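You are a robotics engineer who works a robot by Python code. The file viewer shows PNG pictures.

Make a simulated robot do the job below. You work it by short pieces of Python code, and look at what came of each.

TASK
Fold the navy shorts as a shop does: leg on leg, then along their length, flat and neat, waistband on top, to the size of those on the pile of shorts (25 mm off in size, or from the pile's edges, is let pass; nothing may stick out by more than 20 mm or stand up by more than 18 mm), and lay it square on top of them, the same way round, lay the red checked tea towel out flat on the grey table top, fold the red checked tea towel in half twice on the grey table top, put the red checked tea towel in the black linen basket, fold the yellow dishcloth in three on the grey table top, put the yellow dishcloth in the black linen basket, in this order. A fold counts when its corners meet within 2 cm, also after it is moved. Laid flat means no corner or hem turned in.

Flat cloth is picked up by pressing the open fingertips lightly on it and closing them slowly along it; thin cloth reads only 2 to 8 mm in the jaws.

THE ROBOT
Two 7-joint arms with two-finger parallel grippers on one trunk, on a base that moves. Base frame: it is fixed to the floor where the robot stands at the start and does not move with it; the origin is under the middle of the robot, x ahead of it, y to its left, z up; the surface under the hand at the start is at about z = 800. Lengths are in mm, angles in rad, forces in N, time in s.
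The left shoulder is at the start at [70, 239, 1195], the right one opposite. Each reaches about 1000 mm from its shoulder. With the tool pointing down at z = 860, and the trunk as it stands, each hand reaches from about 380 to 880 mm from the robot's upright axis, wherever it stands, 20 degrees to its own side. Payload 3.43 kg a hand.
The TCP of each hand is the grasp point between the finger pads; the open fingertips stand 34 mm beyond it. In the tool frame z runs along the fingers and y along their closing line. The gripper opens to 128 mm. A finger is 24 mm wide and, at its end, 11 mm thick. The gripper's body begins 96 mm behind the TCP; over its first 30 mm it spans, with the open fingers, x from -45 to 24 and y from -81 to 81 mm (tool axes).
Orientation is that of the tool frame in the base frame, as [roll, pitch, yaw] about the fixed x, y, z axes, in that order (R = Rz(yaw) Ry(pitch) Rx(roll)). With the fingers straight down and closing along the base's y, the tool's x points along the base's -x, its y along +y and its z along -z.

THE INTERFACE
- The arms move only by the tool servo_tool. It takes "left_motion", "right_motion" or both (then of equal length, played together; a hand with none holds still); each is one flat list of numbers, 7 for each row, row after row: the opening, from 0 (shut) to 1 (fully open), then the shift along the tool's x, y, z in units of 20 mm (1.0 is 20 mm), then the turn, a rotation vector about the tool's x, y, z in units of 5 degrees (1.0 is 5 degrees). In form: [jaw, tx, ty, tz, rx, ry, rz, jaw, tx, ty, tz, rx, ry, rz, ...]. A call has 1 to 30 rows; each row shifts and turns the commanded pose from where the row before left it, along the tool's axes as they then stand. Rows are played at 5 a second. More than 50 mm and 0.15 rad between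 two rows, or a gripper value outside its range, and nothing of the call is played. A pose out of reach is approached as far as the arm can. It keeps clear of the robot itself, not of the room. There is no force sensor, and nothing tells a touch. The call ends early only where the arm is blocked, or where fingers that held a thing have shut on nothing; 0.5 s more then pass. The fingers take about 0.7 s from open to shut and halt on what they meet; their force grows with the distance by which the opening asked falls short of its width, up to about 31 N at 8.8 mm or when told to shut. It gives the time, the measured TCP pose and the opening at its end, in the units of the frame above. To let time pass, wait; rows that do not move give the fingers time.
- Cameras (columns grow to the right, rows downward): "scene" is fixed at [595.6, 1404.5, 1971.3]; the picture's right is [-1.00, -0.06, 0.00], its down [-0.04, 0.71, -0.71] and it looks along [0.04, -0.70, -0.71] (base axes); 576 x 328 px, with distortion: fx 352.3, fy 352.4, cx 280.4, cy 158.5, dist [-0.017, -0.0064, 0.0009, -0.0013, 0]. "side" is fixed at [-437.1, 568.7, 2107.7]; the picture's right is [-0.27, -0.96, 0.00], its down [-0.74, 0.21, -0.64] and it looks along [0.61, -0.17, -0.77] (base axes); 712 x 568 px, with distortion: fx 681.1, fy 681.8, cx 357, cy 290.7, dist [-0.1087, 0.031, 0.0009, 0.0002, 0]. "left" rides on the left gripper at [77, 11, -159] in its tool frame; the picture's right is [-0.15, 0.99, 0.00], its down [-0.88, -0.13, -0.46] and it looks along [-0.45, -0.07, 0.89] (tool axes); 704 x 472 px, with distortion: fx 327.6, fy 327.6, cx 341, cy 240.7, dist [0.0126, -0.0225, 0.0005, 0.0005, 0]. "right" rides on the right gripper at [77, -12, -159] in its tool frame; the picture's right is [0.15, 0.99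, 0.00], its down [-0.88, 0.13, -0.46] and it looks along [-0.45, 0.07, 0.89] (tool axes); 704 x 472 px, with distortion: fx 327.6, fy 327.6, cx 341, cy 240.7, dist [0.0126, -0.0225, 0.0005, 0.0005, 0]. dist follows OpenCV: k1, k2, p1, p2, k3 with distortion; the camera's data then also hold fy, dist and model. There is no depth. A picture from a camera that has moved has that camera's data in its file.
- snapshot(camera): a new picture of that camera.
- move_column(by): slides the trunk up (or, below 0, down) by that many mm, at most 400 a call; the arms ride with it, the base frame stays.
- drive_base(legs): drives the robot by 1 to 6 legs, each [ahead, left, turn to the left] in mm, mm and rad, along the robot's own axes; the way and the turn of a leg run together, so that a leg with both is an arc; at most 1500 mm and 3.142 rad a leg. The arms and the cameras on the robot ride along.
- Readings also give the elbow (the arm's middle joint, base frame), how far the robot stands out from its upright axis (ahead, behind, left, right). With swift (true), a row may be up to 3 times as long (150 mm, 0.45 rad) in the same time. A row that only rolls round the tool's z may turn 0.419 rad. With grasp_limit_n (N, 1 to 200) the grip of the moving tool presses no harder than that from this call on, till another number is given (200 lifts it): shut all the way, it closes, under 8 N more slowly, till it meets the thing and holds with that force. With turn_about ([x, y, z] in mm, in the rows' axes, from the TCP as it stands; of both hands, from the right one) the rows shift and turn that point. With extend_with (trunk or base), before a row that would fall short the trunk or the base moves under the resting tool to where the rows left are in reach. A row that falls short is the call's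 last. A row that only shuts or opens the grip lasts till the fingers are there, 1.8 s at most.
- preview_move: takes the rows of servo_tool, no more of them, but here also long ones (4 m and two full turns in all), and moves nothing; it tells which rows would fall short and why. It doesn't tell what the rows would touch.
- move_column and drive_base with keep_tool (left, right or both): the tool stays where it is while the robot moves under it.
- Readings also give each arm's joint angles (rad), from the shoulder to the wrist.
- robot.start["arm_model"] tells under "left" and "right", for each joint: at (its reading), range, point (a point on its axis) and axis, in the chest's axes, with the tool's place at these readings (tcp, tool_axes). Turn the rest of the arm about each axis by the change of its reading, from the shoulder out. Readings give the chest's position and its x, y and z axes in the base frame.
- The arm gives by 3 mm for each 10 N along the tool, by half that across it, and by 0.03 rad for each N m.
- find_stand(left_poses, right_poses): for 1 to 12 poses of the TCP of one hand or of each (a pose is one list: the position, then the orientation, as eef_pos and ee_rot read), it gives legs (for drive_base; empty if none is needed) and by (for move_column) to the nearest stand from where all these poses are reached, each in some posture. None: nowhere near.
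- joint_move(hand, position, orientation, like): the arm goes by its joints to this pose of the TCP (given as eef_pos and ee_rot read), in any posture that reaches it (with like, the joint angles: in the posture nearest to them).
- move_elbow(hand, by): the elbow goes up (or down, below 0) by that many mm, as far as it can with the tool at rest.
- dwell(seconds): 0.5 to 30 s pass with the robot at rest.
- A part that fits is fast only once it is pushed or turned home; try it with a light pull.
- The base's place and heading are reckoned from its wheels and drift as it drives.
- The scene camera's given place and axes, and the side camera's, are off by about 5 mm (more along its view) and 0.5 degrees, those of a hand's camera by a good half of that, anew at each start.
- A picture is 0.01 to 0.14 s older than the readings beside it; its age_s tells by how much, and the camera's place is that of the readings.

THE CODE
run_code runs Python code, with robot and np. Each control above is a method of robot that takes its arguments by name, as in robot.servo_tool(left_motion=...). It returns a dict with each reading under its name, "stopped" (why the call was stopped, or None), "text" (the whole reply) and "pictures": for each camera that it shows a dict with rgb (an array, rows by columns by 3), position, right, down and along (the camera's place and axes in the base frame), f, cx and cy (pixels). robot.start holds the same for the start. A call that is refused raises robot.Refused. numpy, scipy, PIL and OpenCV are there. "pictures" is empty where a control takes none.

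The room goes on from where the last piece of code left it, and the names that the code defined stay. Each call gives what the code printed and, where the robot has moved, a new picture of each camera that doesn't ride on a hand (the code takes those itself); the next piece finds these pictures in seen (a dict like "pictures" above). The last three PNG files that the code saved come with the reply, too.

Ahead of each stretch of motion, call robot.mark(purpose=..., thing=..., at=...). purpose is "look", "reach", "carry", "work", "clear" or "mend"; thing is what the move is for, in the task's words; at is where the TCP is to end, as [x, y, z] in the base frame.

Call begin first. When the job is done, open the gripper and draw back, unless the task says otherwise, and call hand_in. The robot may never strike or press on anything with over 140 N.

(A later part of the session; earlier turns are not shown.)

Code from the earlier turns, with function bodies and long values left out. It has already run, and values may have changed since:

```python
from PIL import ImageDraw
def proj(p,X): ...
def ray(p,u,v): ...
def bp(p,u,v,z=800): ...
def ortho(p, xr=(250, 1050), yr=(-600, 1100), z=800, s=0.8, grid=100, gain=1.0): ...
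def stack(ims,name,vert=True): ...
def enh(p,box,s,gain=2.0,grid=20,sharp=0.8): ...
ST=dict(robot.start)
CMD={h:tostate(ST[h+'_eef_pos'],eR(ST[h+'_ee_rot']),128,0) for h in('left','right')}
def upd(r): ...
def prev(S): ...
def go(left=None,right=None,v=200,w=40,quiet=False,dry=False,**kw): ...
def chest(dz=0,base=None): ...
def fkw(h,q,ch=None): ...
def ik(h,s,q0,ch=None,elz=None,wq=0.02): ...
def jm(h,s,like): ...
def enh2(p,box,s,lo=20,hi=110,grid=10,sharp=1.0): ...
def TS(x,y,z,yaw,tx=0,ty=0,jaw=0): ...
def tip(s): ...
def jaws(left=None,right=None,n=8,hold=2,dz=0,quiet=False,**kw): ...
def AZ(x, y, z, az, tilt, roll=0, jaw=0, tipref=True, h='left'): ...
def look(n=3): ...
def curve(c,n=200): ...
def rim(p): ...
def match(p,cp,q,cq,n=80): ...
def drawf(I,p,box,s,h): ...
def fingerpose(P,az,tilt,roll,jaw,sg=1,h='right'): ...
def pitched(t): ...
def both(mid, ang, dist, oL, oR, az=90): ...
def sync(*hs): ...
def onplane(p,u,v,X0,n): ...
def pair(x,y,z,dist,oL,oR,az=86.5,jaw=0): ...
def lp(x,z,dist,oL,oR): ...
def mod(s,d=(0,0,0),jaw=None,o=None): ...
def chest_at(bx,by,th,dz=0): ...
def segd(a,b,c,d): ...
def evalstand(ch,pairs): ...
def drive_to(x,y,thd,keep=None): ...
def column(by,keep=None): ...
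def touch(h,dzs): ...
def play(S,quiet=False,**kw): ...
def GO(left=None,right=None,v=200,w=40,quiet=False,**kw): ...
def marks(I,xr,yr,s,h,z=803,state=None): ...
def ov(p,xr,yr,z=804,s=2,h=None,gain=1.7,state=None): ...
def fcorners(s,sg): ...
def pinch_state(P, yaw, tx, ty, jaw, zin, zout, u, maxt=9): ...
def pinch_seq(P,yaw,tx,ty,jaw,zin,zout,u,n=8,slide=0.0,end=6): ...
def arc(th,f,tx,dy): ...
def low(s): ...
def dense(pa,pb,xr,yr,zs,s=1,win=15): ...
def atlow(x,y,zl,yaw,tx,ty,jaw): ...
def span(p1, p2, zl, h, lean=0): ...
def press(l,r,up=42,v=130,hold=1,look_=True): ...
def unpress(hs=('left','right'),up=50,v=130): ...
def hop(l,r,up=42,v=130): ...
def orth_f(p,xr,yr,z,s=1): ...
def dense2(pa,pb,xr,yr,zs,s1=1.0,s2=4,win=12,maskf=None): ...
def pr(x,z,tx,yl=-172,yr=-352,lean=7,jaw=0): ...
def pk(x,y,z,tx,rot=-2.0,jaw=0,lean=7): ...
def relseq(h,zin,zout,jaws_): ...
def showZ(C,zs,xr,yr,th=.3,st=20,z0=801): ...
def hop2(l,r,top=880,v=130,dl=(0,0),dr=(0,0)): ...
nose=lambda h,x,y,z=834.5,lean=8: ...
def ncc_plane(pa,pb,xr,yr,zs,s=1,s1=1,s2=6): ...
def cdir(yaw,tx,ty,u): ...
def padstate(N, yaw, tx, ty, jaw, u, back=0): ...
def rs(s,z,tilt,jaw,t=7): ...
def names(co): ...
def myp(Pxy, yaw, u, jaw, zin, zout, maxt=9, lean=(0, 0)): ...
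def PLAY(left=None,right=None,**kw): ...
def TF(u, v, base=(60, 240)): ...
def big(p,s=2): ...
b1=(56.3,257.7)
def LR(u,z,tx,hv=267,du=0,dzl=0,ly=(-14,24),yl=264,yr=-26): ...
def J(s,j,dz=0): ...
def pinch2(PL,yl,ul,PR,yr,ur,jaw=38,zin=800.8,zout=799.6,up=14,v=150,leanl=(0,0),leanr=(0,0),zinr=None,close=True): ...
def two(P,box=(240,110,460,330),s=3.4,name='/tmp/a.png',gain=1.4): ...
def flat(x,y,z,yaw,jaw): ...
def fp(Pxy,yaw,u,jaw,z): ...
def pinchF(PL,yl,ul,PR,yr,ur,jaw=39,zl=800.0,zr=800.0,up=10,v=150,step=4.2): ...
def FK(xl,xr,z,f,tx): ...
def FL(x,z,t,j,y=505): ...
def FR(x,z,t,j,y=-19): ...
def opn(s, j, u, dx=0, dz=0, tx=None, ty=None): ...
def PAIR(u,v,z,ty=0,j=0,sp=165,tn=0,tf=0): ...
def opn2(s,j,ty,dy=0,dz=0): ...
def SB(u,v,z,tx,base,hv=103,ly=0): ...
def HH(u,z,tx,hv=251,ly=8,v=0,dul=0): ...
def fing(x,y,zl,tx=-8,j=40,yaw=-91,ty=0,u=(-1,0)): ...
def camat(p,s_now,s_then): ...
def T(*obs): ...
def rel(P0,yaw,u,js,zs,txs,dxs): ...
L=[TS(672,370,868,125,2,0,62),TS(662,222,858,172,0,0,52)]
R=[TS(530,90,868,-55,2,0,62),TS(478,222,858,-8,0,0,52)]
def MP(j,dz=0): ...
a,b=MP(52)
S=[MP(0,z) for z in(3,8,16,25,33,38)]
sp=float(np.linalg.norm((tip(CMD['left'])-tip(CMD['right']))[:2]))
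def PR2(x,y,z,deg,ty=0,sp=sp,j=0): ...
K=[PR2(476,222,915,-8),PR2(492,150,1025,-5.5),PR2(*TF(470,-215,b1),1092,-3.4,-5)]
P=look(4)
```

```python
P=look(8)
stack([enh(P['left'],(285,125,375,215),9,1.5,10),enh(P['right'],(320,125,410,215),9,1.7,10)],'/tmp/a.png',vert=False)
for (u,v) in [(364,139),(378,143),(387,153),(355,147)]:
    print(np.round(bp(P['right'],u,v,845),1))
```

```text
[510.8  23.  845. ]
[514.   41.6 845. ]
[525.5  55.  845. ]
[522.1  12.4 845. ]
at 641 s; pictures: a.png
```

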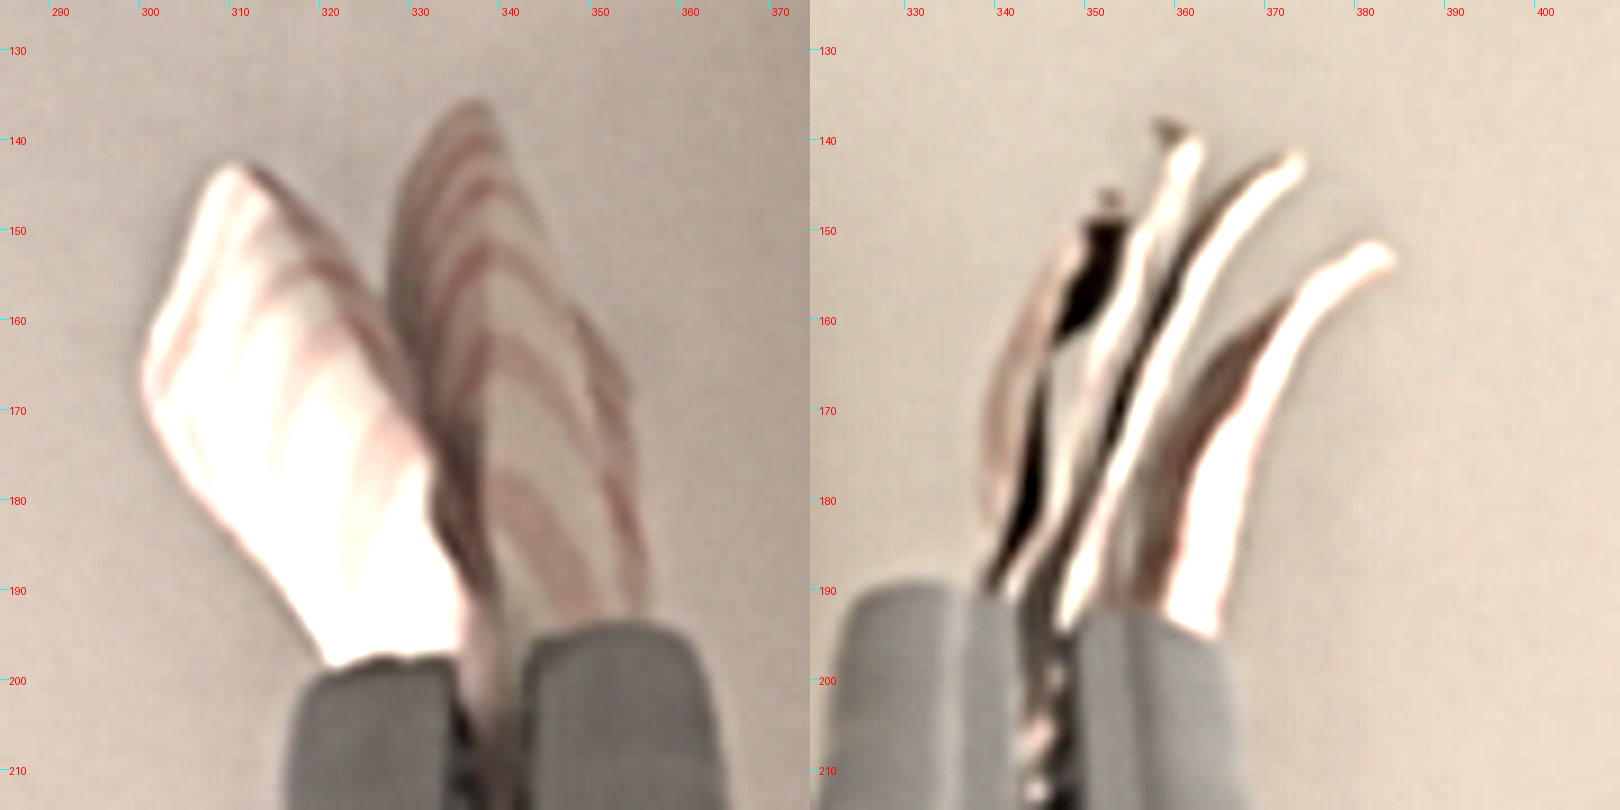

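```python
robot.mark(purpose="work",thing="red checked tea towel",at=[*TF(470,125,b1),844])
K=[PR2(*TF(470,v,b1),z,-3.4,ty) for v,z,ty in[(-190,1066,-9),(-112,1046,-13),(-45,1003,-15),(95,838,-15),(126,811,-10)]]
GO(left=[a for a,b in K],right=[b for a,b in K],v=130,w=40)
P=look(4)
stack([big(P['left'],1.3),big(P['right'],1.3)],'/tmp/b.png',vert=False)
a=ortho(P['left'],(470,740),(40,440),805,2.2,20,1.3); b=ortho(P['right'],(470,740),(40,440),805,2.2,20,1.3)
stack([a,b],'/tmp/a.png',vert=False)
print(tip(CMD['left']),tip(CMD['right']),low(CMD['left']))
```

```text
left meas [716.2 351.9 844.2 176.6  -0.2 -10.2   4. ] err [ 1.4  1.2 -0.3 -0.  -0.2 -0.2] q [ 1.03  0.49 -1.31  1.42 -1.93  1.35  0.86] elb [491.0, 645.0, 1121.0]
right meas [532.3 363.4 844.9  -3.2   0.1 -10.1   2.5] err [-0.6  1.9  0.4  0.2  0.1 -0.1] q [ 1.27 -0.14 -1.87  1.46 -1.85  1.47 -1.45] elb [516.0, 81.0, 1180.0]
t 645.8 chest [63.1, 257.3, 1315.2] base [56.3, 257.8, -0.057]
[714.76 344.8  811.  ] [532.95 355.6  811.  ] 808.7096370882352
at 646 s; pictures: scene, side, b.png, a.png
```

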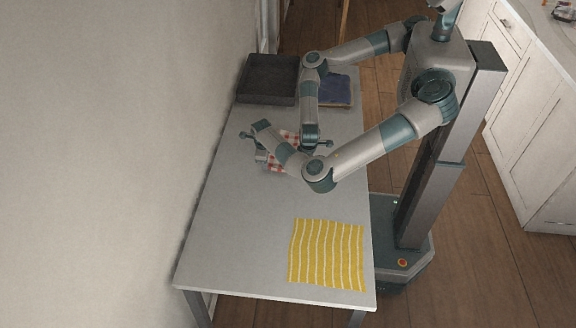

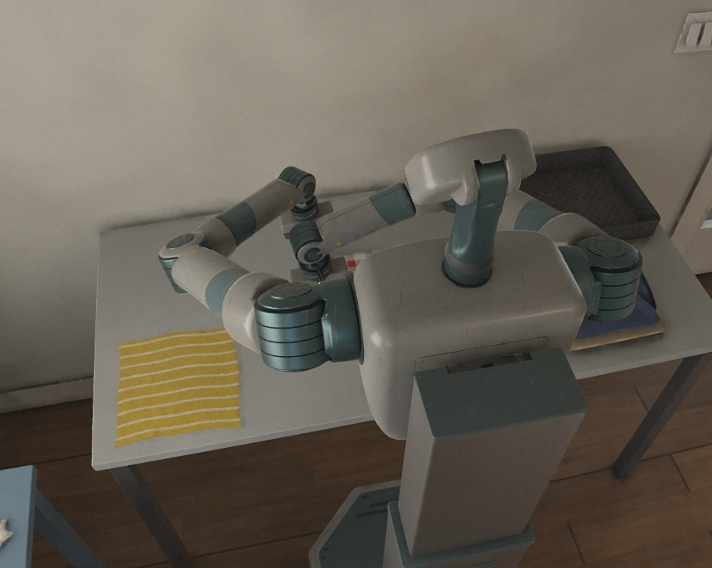

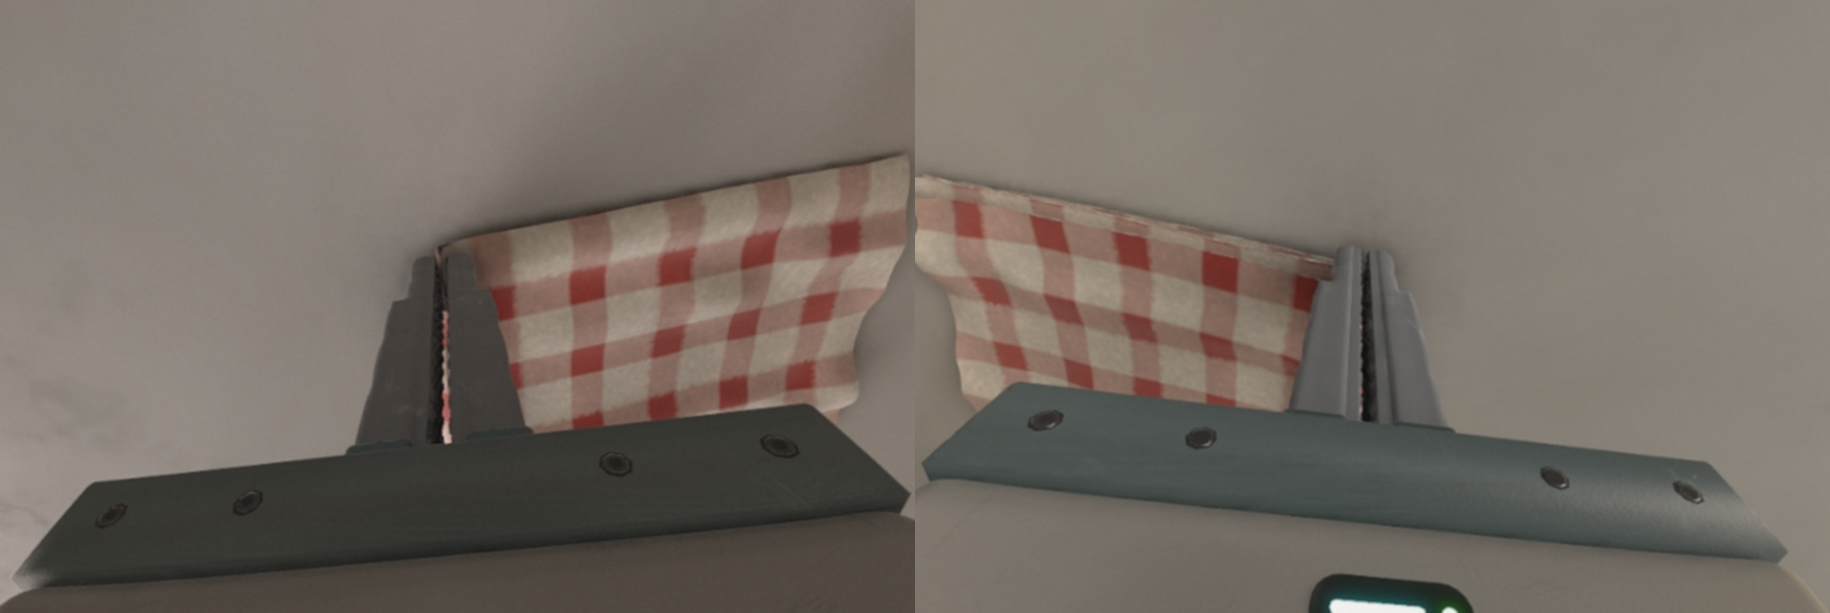

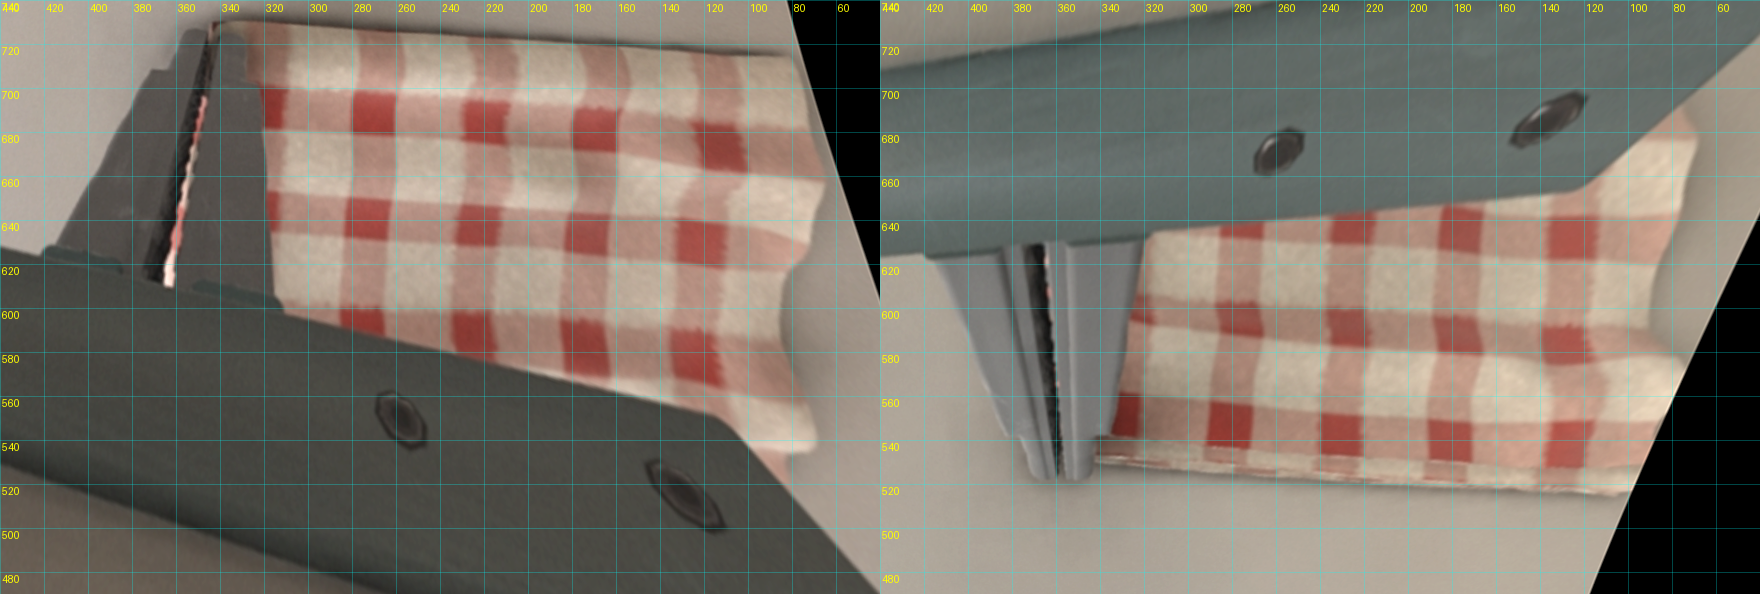

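```python
robot.mark(purpose="clear",thing="red checked tea towel",at=[533,375,900])
GL0=CMD['left'].copy(); GR0=CMD['right'].copy()
uy=(0.06,1)
def relp(s):
    s=J(s,3); return [opn(s,j,uy,0,dz) for j,dz in((12,0.5),(26,1),(42,4),(54,12),(60,28))]
L=relp(GL0); R=relp(GR0)
PLAY(left=L,right=R,quiet=True)
GO(left=[L[-1]+np.array([0,-25,38,0,0,-6,0])],right=[R[-1]+np.array([0,-25,38,0,0,-6,0])],v=120)
P=look(4)
stack([big(P['left'],1.3),big(P['right'],1.3)],'/tmp/b.png',vert=False)
a=ortho(P['left'],(470,760),(40,440),805,2.2,20,1.3); b=ortho(P['right'],(470,760),(40,440),805,2.2,20,1.3)
stack([a,b],'/tmp/a.png',vert=False)
print(P['left']['position'],P['right']['position'])
```

```text
left meas [717.5 355.3 915.  176.6  -0.2 -16.2  60.5] err [ 1.1  1.6 -0.4 -0.  -0.2 -0.2] q [ 1.08  0.56 -1.23  1.52 -1.82  1.38  0.87] elb [490.0, 674.0, 1145.0]
right meas [534.2 366.4 915.8  -3.3  -0.1 -16.2  60.1] err [-0.4  1.9  0.4  0.1 -0.1 -0.2] q [ 1.37 -0.19 -1.82  1.47 -1.73  1.62 -1.43] elb [524.0, 103.0, 1226.0]
t 648.6 chest [63.4, 257.7, 1315.1] base [56.3, 257.8, -0.057]
[ 795.13  382.19 1066.93] [ 457.72  404.   1069.76]
at 649 s; pictures: scene, side, b.png, a.png
```

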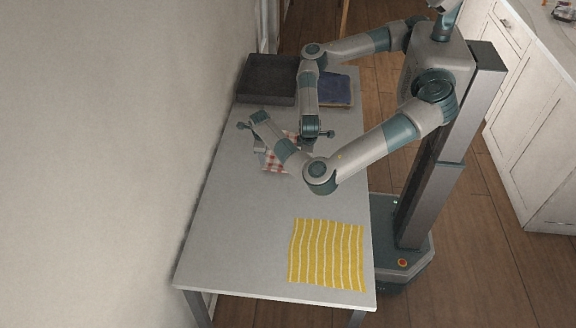

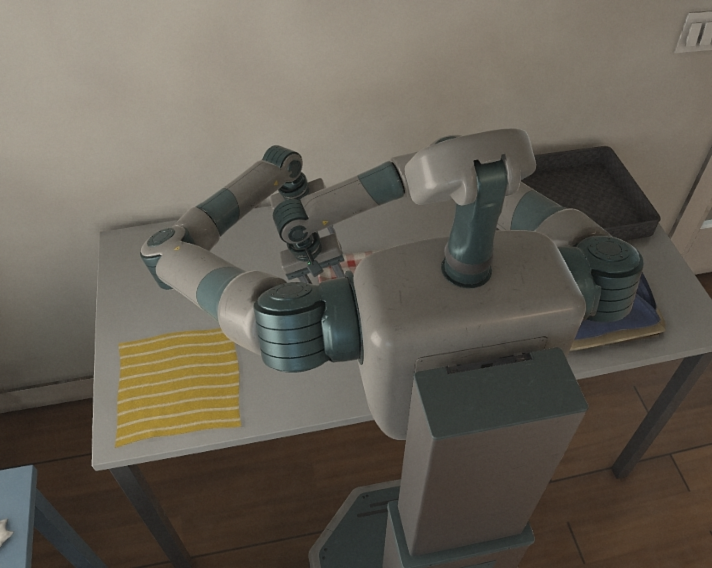

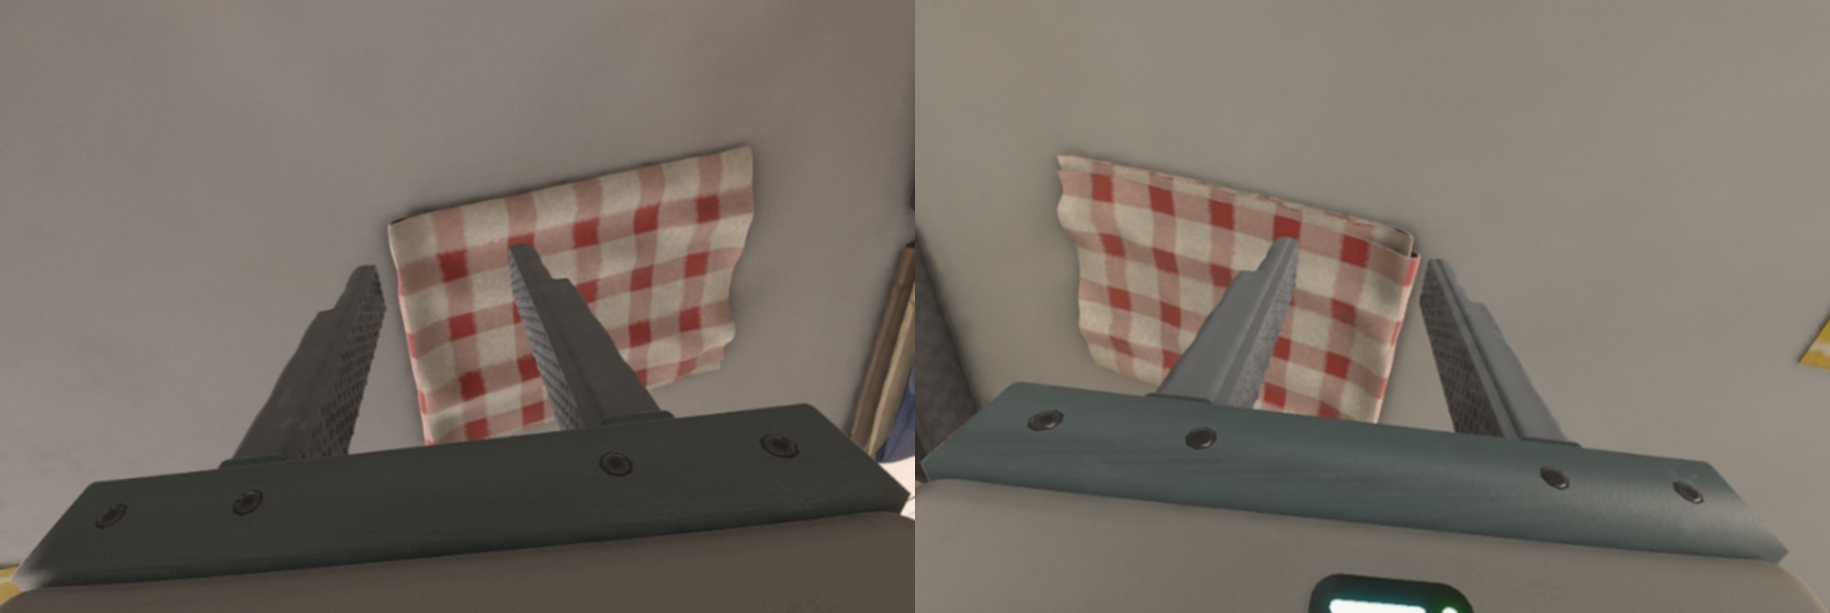

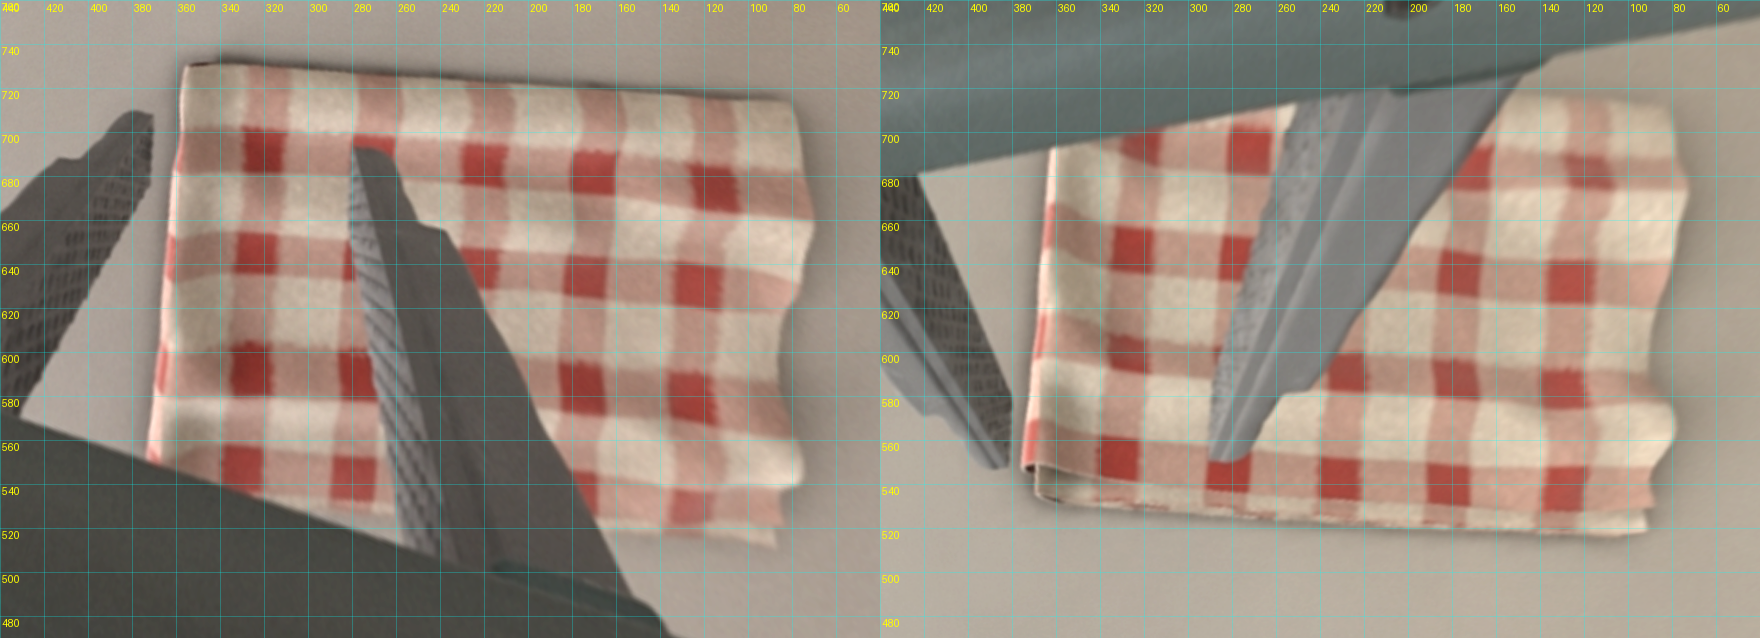

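```python
P=look(8); PF2=P
stack([enh(P['right'],(100,105,200,165),16,1.6,10),enh(P['right'],(300,150,400,210),16,1.6,10)],'/tmp/a.png')
stack([enh(P['left'],(520,100,600,160),10,1.6,10),enh(P['left'],(500,240,580,300),10,1.6,10)],'/tmp/b.png',vert=False)
ortho(P['right'],(505,565),(70,390),804,5,10,1.5).save('/tmp/c.png')
```

```text
at 649 s; pictures: a.png, b.png, c.png
```

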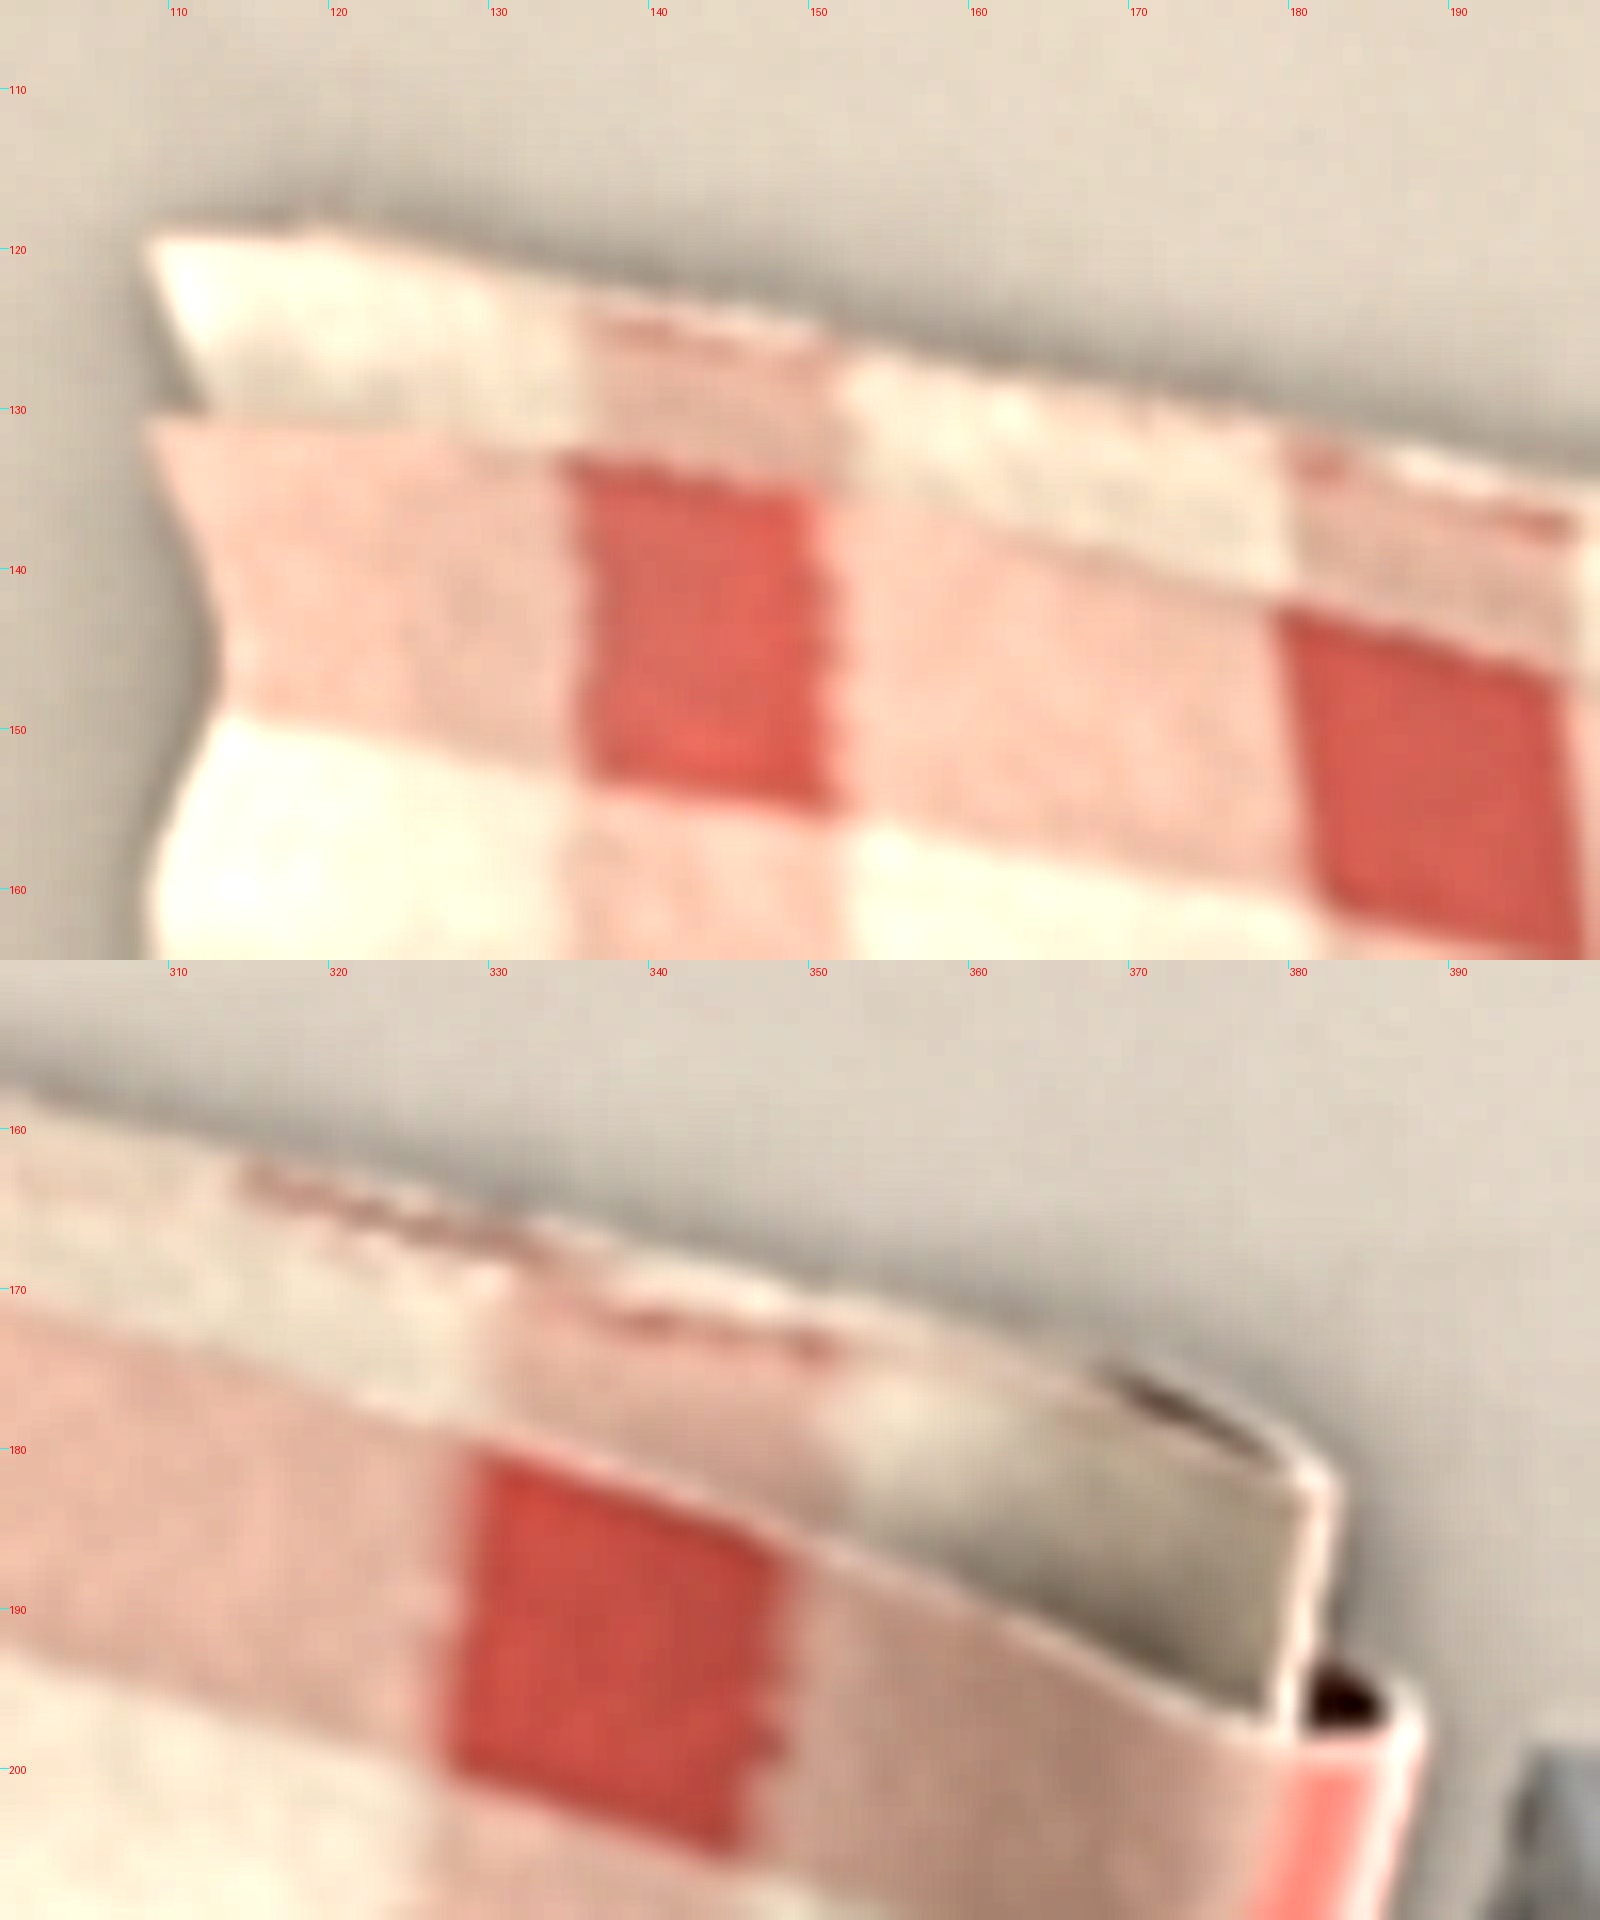

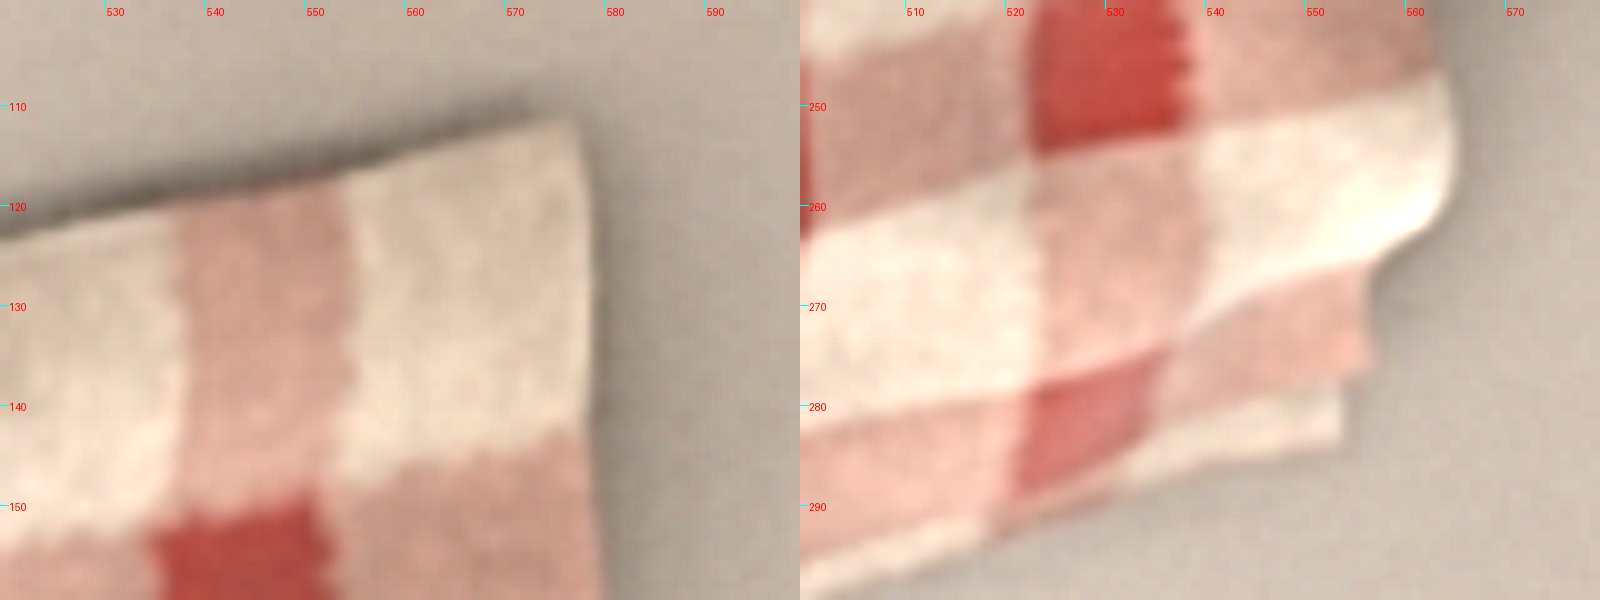

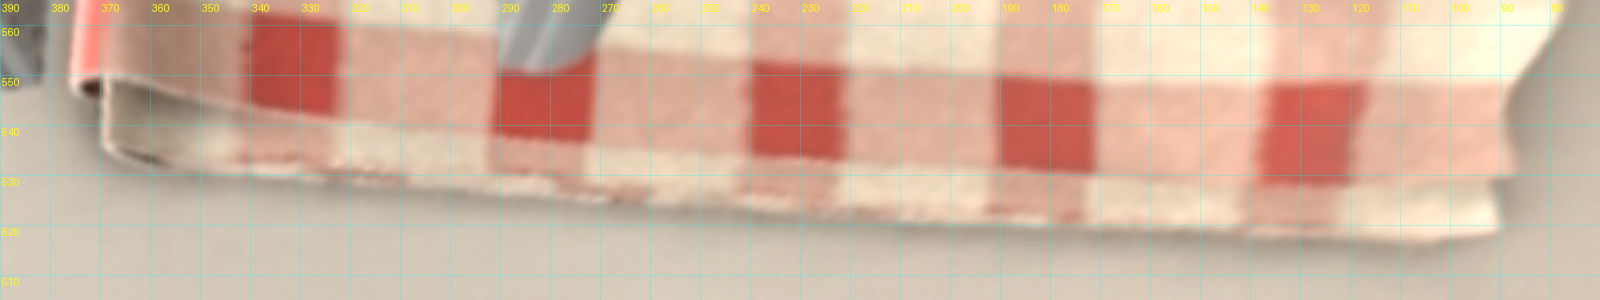

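```python
for ty in(-25,-30,-35,-40):
    a=TS(712,385,825,175,0,ty,44); b=TS(545,400,825,-5,0,ty,44)
    print(ty,str(go(left=[a],right=[b],dry=True))[:300])
p=P['scene']
for uv in[(413,165),(398,246),(436,166),(421,250)]:
    d=ray(p,*uv); 
    print(uv,[np.round(p['position']+d*(y-p['position'][1])/d[1]) for y in(320,350)])
```

```text
preview 3 rows: right hand would fall short: row 3 (row 3: the arm would meet the robot's body; short by 11.0 mm and 0.017 rad; the last pose is in reach with the trunk moved by -50.0 mm; with extend_with the robot looks for a place from which the rows are in reach)
-25 {'stopped': None, 'text': "right hand would fall short: row 3 (row 3: the arm would meet the robot's body; short by 11.0 mm and 0.017 rad; the last pose is in reach with the trunk moved by -50.0 mm; with extend_with the robot looks for a place from which the rows are in reach)", 'right hand would fa
preview 4 rows: right hand would fall short: row 3, 4 (row 3: the arm would meet the robot's body; short by 13.0 mm and 0.035 rad; no clear posture reaches the last pose from here; it does with the base 71.0 mm ahead and 71.0 to the left; it does with the tool turned by [0.209, 0.14, -0.087] rad about the base axes; with extend_with the robot looks for a place from which the rows are in reach)
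-30 {'stopped': None, 'text': "right hand would fall short: row 3, 4 (row 3: the arm would meet the robot's body; short by 13.0 mm and 0.035 rad; no clear posture reaches the last pose from here; it does with the base 71.0 mm ahead and 71.0 to the left; it does with the tool turned by [0.209, 0.14, -0.0
preview 4 rows: right hand would fall short: row 3, 4 (row 3: the arm would meet the robot's body; short by 23.0 mm and 0.087 rad; no clear posture reaches the last pose from here; it does with the base 71.0 mm ahead and 71.0 to the left; it does with the tool turned by [0.262, -0.017, 0.017] rad about the base axes; with extend_with the robot looks for a place from which the rows are in reach)
-35 {'stopped': None, 'text': "right hand would fall short: row 3, 4 (row 3: the arm would meet the robot's body; short by 23.0 mm and 0.087 rad; no clear posture reaches the last pose from here; it does with the base 71.0 mm ahead and 71.0 to the left; it does with the tool turned by [0.262, -0.017, 0.
preview 5 rows: right hand would fall short: row 3, 4, 5 (row 3: joint 2 at its end (1 is at the shoulder); short by 11.0 mm and 0.052 rad; no clear posture reaches the last pose from here; it does with the base 0.0 mm ahead and 100.0 to the left; it does with the tool turned by [0.524, -0.035, 0.035] rad about the base axes; with extend_with the robot looks for a place from which the rows are in reach)
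-40 {'stopped': None, 'text': 'right hand would fall short: row 3, 4, 5 (row 3: joint 2 at its end (1 is at the shoulder); short by 11.0 mm and 0.052 rad; no clear posture reaches the last pose from here; it does with the base 0.0 mm ahead and 100.0 to the left; it does with the tool turned by [0.524, -
(413, 165) [array([ 65., 320., 854.]), array([ 80., 350., 885.])]
(398, 246) [array([-35., 320., 182.]), array([-17., 350., 231.])]
(436, 166) [array([-35., 320., 854.]), array([-18., 350., 885.])]
(421, 250) [array([-176.,  320.,  150.]), array([-154.,  350.,  200.])]
at 649 s; pictures: scene, side
```

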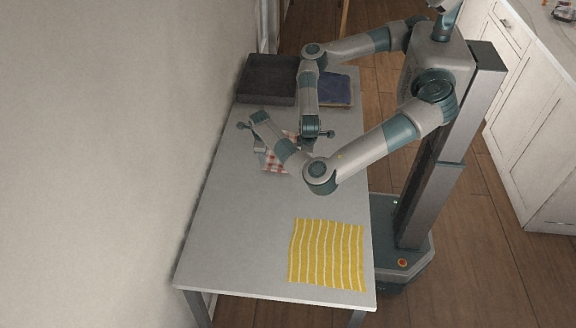

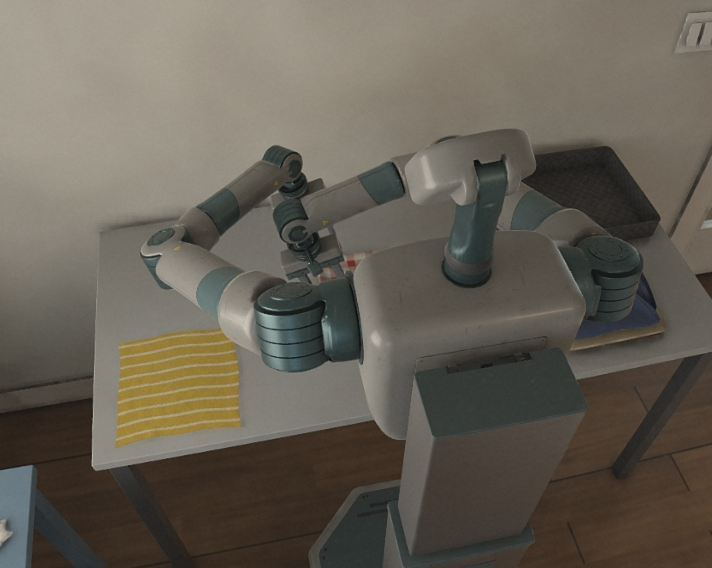

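```python
p=P['scene']; box=(350,30,520,310); s=4
I=enh(p,box,s,2.0,20); D=ImageDraw.Draw(I)
def ln(pts,c):
    q=proj(p,np.array(pts,float)); D.line([((u+.5-box[0])*s,(v+.5-box[1])*s) for u,v in q],fill=c,width=1)
for u,v,c in[(-100,-70,'yellow'),(-100,70,'lime'),(-220,70,'cyan')]:
    x,y=TF(u,v,b1); ln([(x,y,z) for z in np.linspace(150,1400,12)],c)
ln([(56.3+300*np.cos(a),257.8+300*np.sin(a),180) for a in np.linspace(0,2*np.pi,60)],'red')
I.save('/tmp/a.png')
print({k:v for k,v in ST.items() if 'stand' in k or 'out' in k})
```

```text
{'stands out': [750.0, 300.0, 530.0, 310.0], "left joints allow a turn about the tool's z of": [3.84, -2.269], "right joints allow a turn about the tool's z of": [4.538, -1.571], 'right hand out of reach, approached as far as the arm can': 'row 4 (row 4: joint 4 at its end (1 is at the shoulder); short by 32.0 mm and 0.122 rad)'}
at 649 s; pictures: a.png
```

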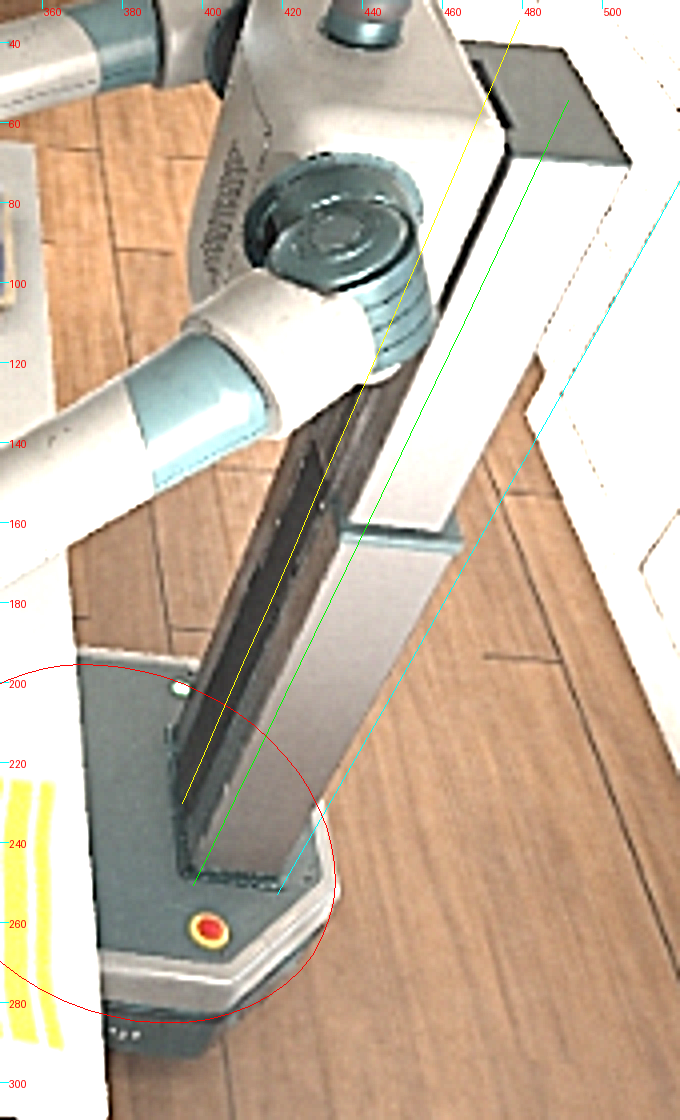

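```python
def BK(y,z,ty,sp=164,j=0,az=-2.5,xc=740):
    x=xc+(y+170)*np.tan(np.radians(-az))-sp/2
    return PR2(x,y,z,az,ty,sp,j)
seq=[BK(-40,1165,0),BK(-165,1165,0),BK(-170,1075,6),BK(-260,1050,12),BK(-330,1005,14),BK(-440,842,14),BK(-462,816,12)]
for b in[(180,-150,-30),(180,-150,-20),(160,-170,-25),(190,-170,-35),(140,-150,-30)]:
    for dz in(120,60):
        w,dm,out=evalstand(chest_at(*b,dz),seq); print(b,dz,round(w,1),round(dm))
        if b==(180,-150,-30) and dz==120:
            for o in out: print('   ',o)
pick=[(TS(712,385,825,175,0,-36,44),TS(550,400,825,-5,0,-36,44)),(TS(712,345,812,175,0,-36,0),TS(550,360,812,-5,0,-36,0)),(TS(712,230,1100,175,0,0,0),TS(550,245,1100,-5,0,0,0))]
for b in[(60,360,0),(60,330,5),(56,258,15),(70,380,-3.4)]:
    w,dm,out=evalstand(chest_at(*b,120),pick); print(b,round(w,1),round(dm),[o[1][1] for o in out if o[0]=='right'])
```

```text
(180, -150, -30) 120 52.7 151
    ('left', array([ 1.72,  1.19, -1.43,  1.96, -1.41,  1.81,  1.27]), 0)
    ('right', array([ 1.94, -0.38, -1.57,  1.47, -1.22,  1.33, -1.79]), 24)
    ('left', array([ 1.74,  0.91, -1.48,  1.86, -1.4 ,  1.75,  1.45]), 0)
    ('right', array([ 1.7 , -0.26, -1.38,  1.55, -1.44,  1.74, -1.8 ]), 0)
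    ('left', array([ 1.6 ,  0.86, -1.55,  1.86, -1.54,  1.72,  1.49]), 0)
    ('right', array([ 1.56, -0.17, -1.49,  1.64, -1.55,  1.56, -1.8 ]), 0)
    ('left', array([ 1.59,  0.59, -1.61,  1.65, -1.55,  1.75,  1.54]), 0)
    ('right', array([ 1.48,  0.08, -1.48,  1.77, -1.55,  1.48, -1.94]), 0)
    ('left', array([ 1.52,  0.4 , -1.62,  1.43, -1.61,  1.74,  1.52]), 0)
    ('right', array([ 1.41,  0.24, -1.51,  1.8 , -1.58,  1.42, -2.08]), 0)
    ('left', array([ 1.29,  0.03, -1.66,  0.82, -1.76,  1.55,  1.31]), 0)
    ('right', array([ 1.25,  0.4 , -1.68,  1.63, -1.69,  1.2 , -2.4 ]), 0)
    ('left', array([ 1.25, -0.05, -1.66,  0.67, -1.77,  1.48,  1.24]), 0)
    ('right', array([ 1.24,  0.41, -1.72,  1.58, -1.72,  1.17, -2.43]), 0)
(180, -150, -30) 60 49.2 155
(180, -150, -20) 120 16.5 129
(180, -150, -20) 60 2.3 131
(160, -170, -25) 120 42.4 135
(160, -170, -25) 60 41.2 145
(190, -170, -35) 120 100.2 159
(190, -170, -35) 60 93.6 161
(140, -150, -30) 120 66.9 124
(140, -150, -30) 60 65.5 141
(60, 360, 0) 0.0 104 [np.float64(-0.25), np.float64(-0.16), np.float64(0.58)]
(60, 330, 5) 0.0 92 [np.float64(-0.22), np.float64(-0.13), np.float64(0.61)]
(56, 258, 15) 0.0 62 [np.float64(-0.18), np.float64(-0.09), np.float64(0.65)]
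(70, 380, -3.4) 0.0 115 [np.float64(-0.27), np.float64(-0.18), np.float64(0.56)]
at 649 s; pictures: none, as the robot has not moved
```

```python
robot.mark(purpose="reach",thing="red checked tea towel",at=[552,420,862])
drive_to(70,380,-3.4)
a=TS(713,380,836,175.5,0,-36,44); b=TS(554,394,836,-4.5,0,-36,44)
print(low(a))
GO(left=[a],right=[b],v=120,w=35)
P=look(6)
stack([big(P['left'],1.3),big(P['right'],1.3)],'/tmp/b.png',vert=False)
two(P,(250,130,450,300),4.4,'/tmp/a.png',1.5)
stack([enh(P['scene'],(245,135,325,195),12,1.4,10),enh(P['side'],(290,235,390,295),12,1.5,10)],'/tmp/c.png',vert=True)
print(P['left']['position'],P['right']['position'])
```

```text
left meas [730.8 470.9 914.8 176.5  -0.3 -16.2  60.5] err [0. 0. 0. 0. 0. 0.] q [ 1.08  0.56 -1.23  1.52 -1.82  1.38  0.87] elb [504.0, 791.0, 1145.0]
right meas [548.  482.1 915.8  -3.4  -0.2 -16.2  60.1] err [0. 0. 0. 0. 0. 0.] q [ 1.37 -0.19 -1.82  1.47 -1.73  1.63 -1.43] elb [538.0, 219.0, 1226.0]
t 650.6 chest [76.8, 374.1, 1315.2] base [69.2, 372.5, -0.061]
815.2305157324299
left meas [713.3 400.9 863.7 175.7   0.  -36.1  45.4] err [ 0.3  0.9  0.2  0.2  0.  -0.1] q [ 0.88  0.52 -1.13  1.47 -1.72  1.09  0.68] elb [471.0, 779.0, 1081.0]
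right meas [553.8 414.5 863.5  -4.4   0.2 -36.3  42.8] err [-0.2  0.5 -0.   0.1  0.2 -0.3] q [ 1.31 -0.26 -2.02  1.3  -1.72  1.78 -1.47] elb [524.0, 247.0, 1199.0]
t 652.3 chest [76.6, 375.0, 1315.2] base [69.2, 372.5, -0.061]
[789.85 476.75 998.51] [476.12 503.96 993.65]
at 652 s; pictures: scene, side, b.png, a.png, c.png
```

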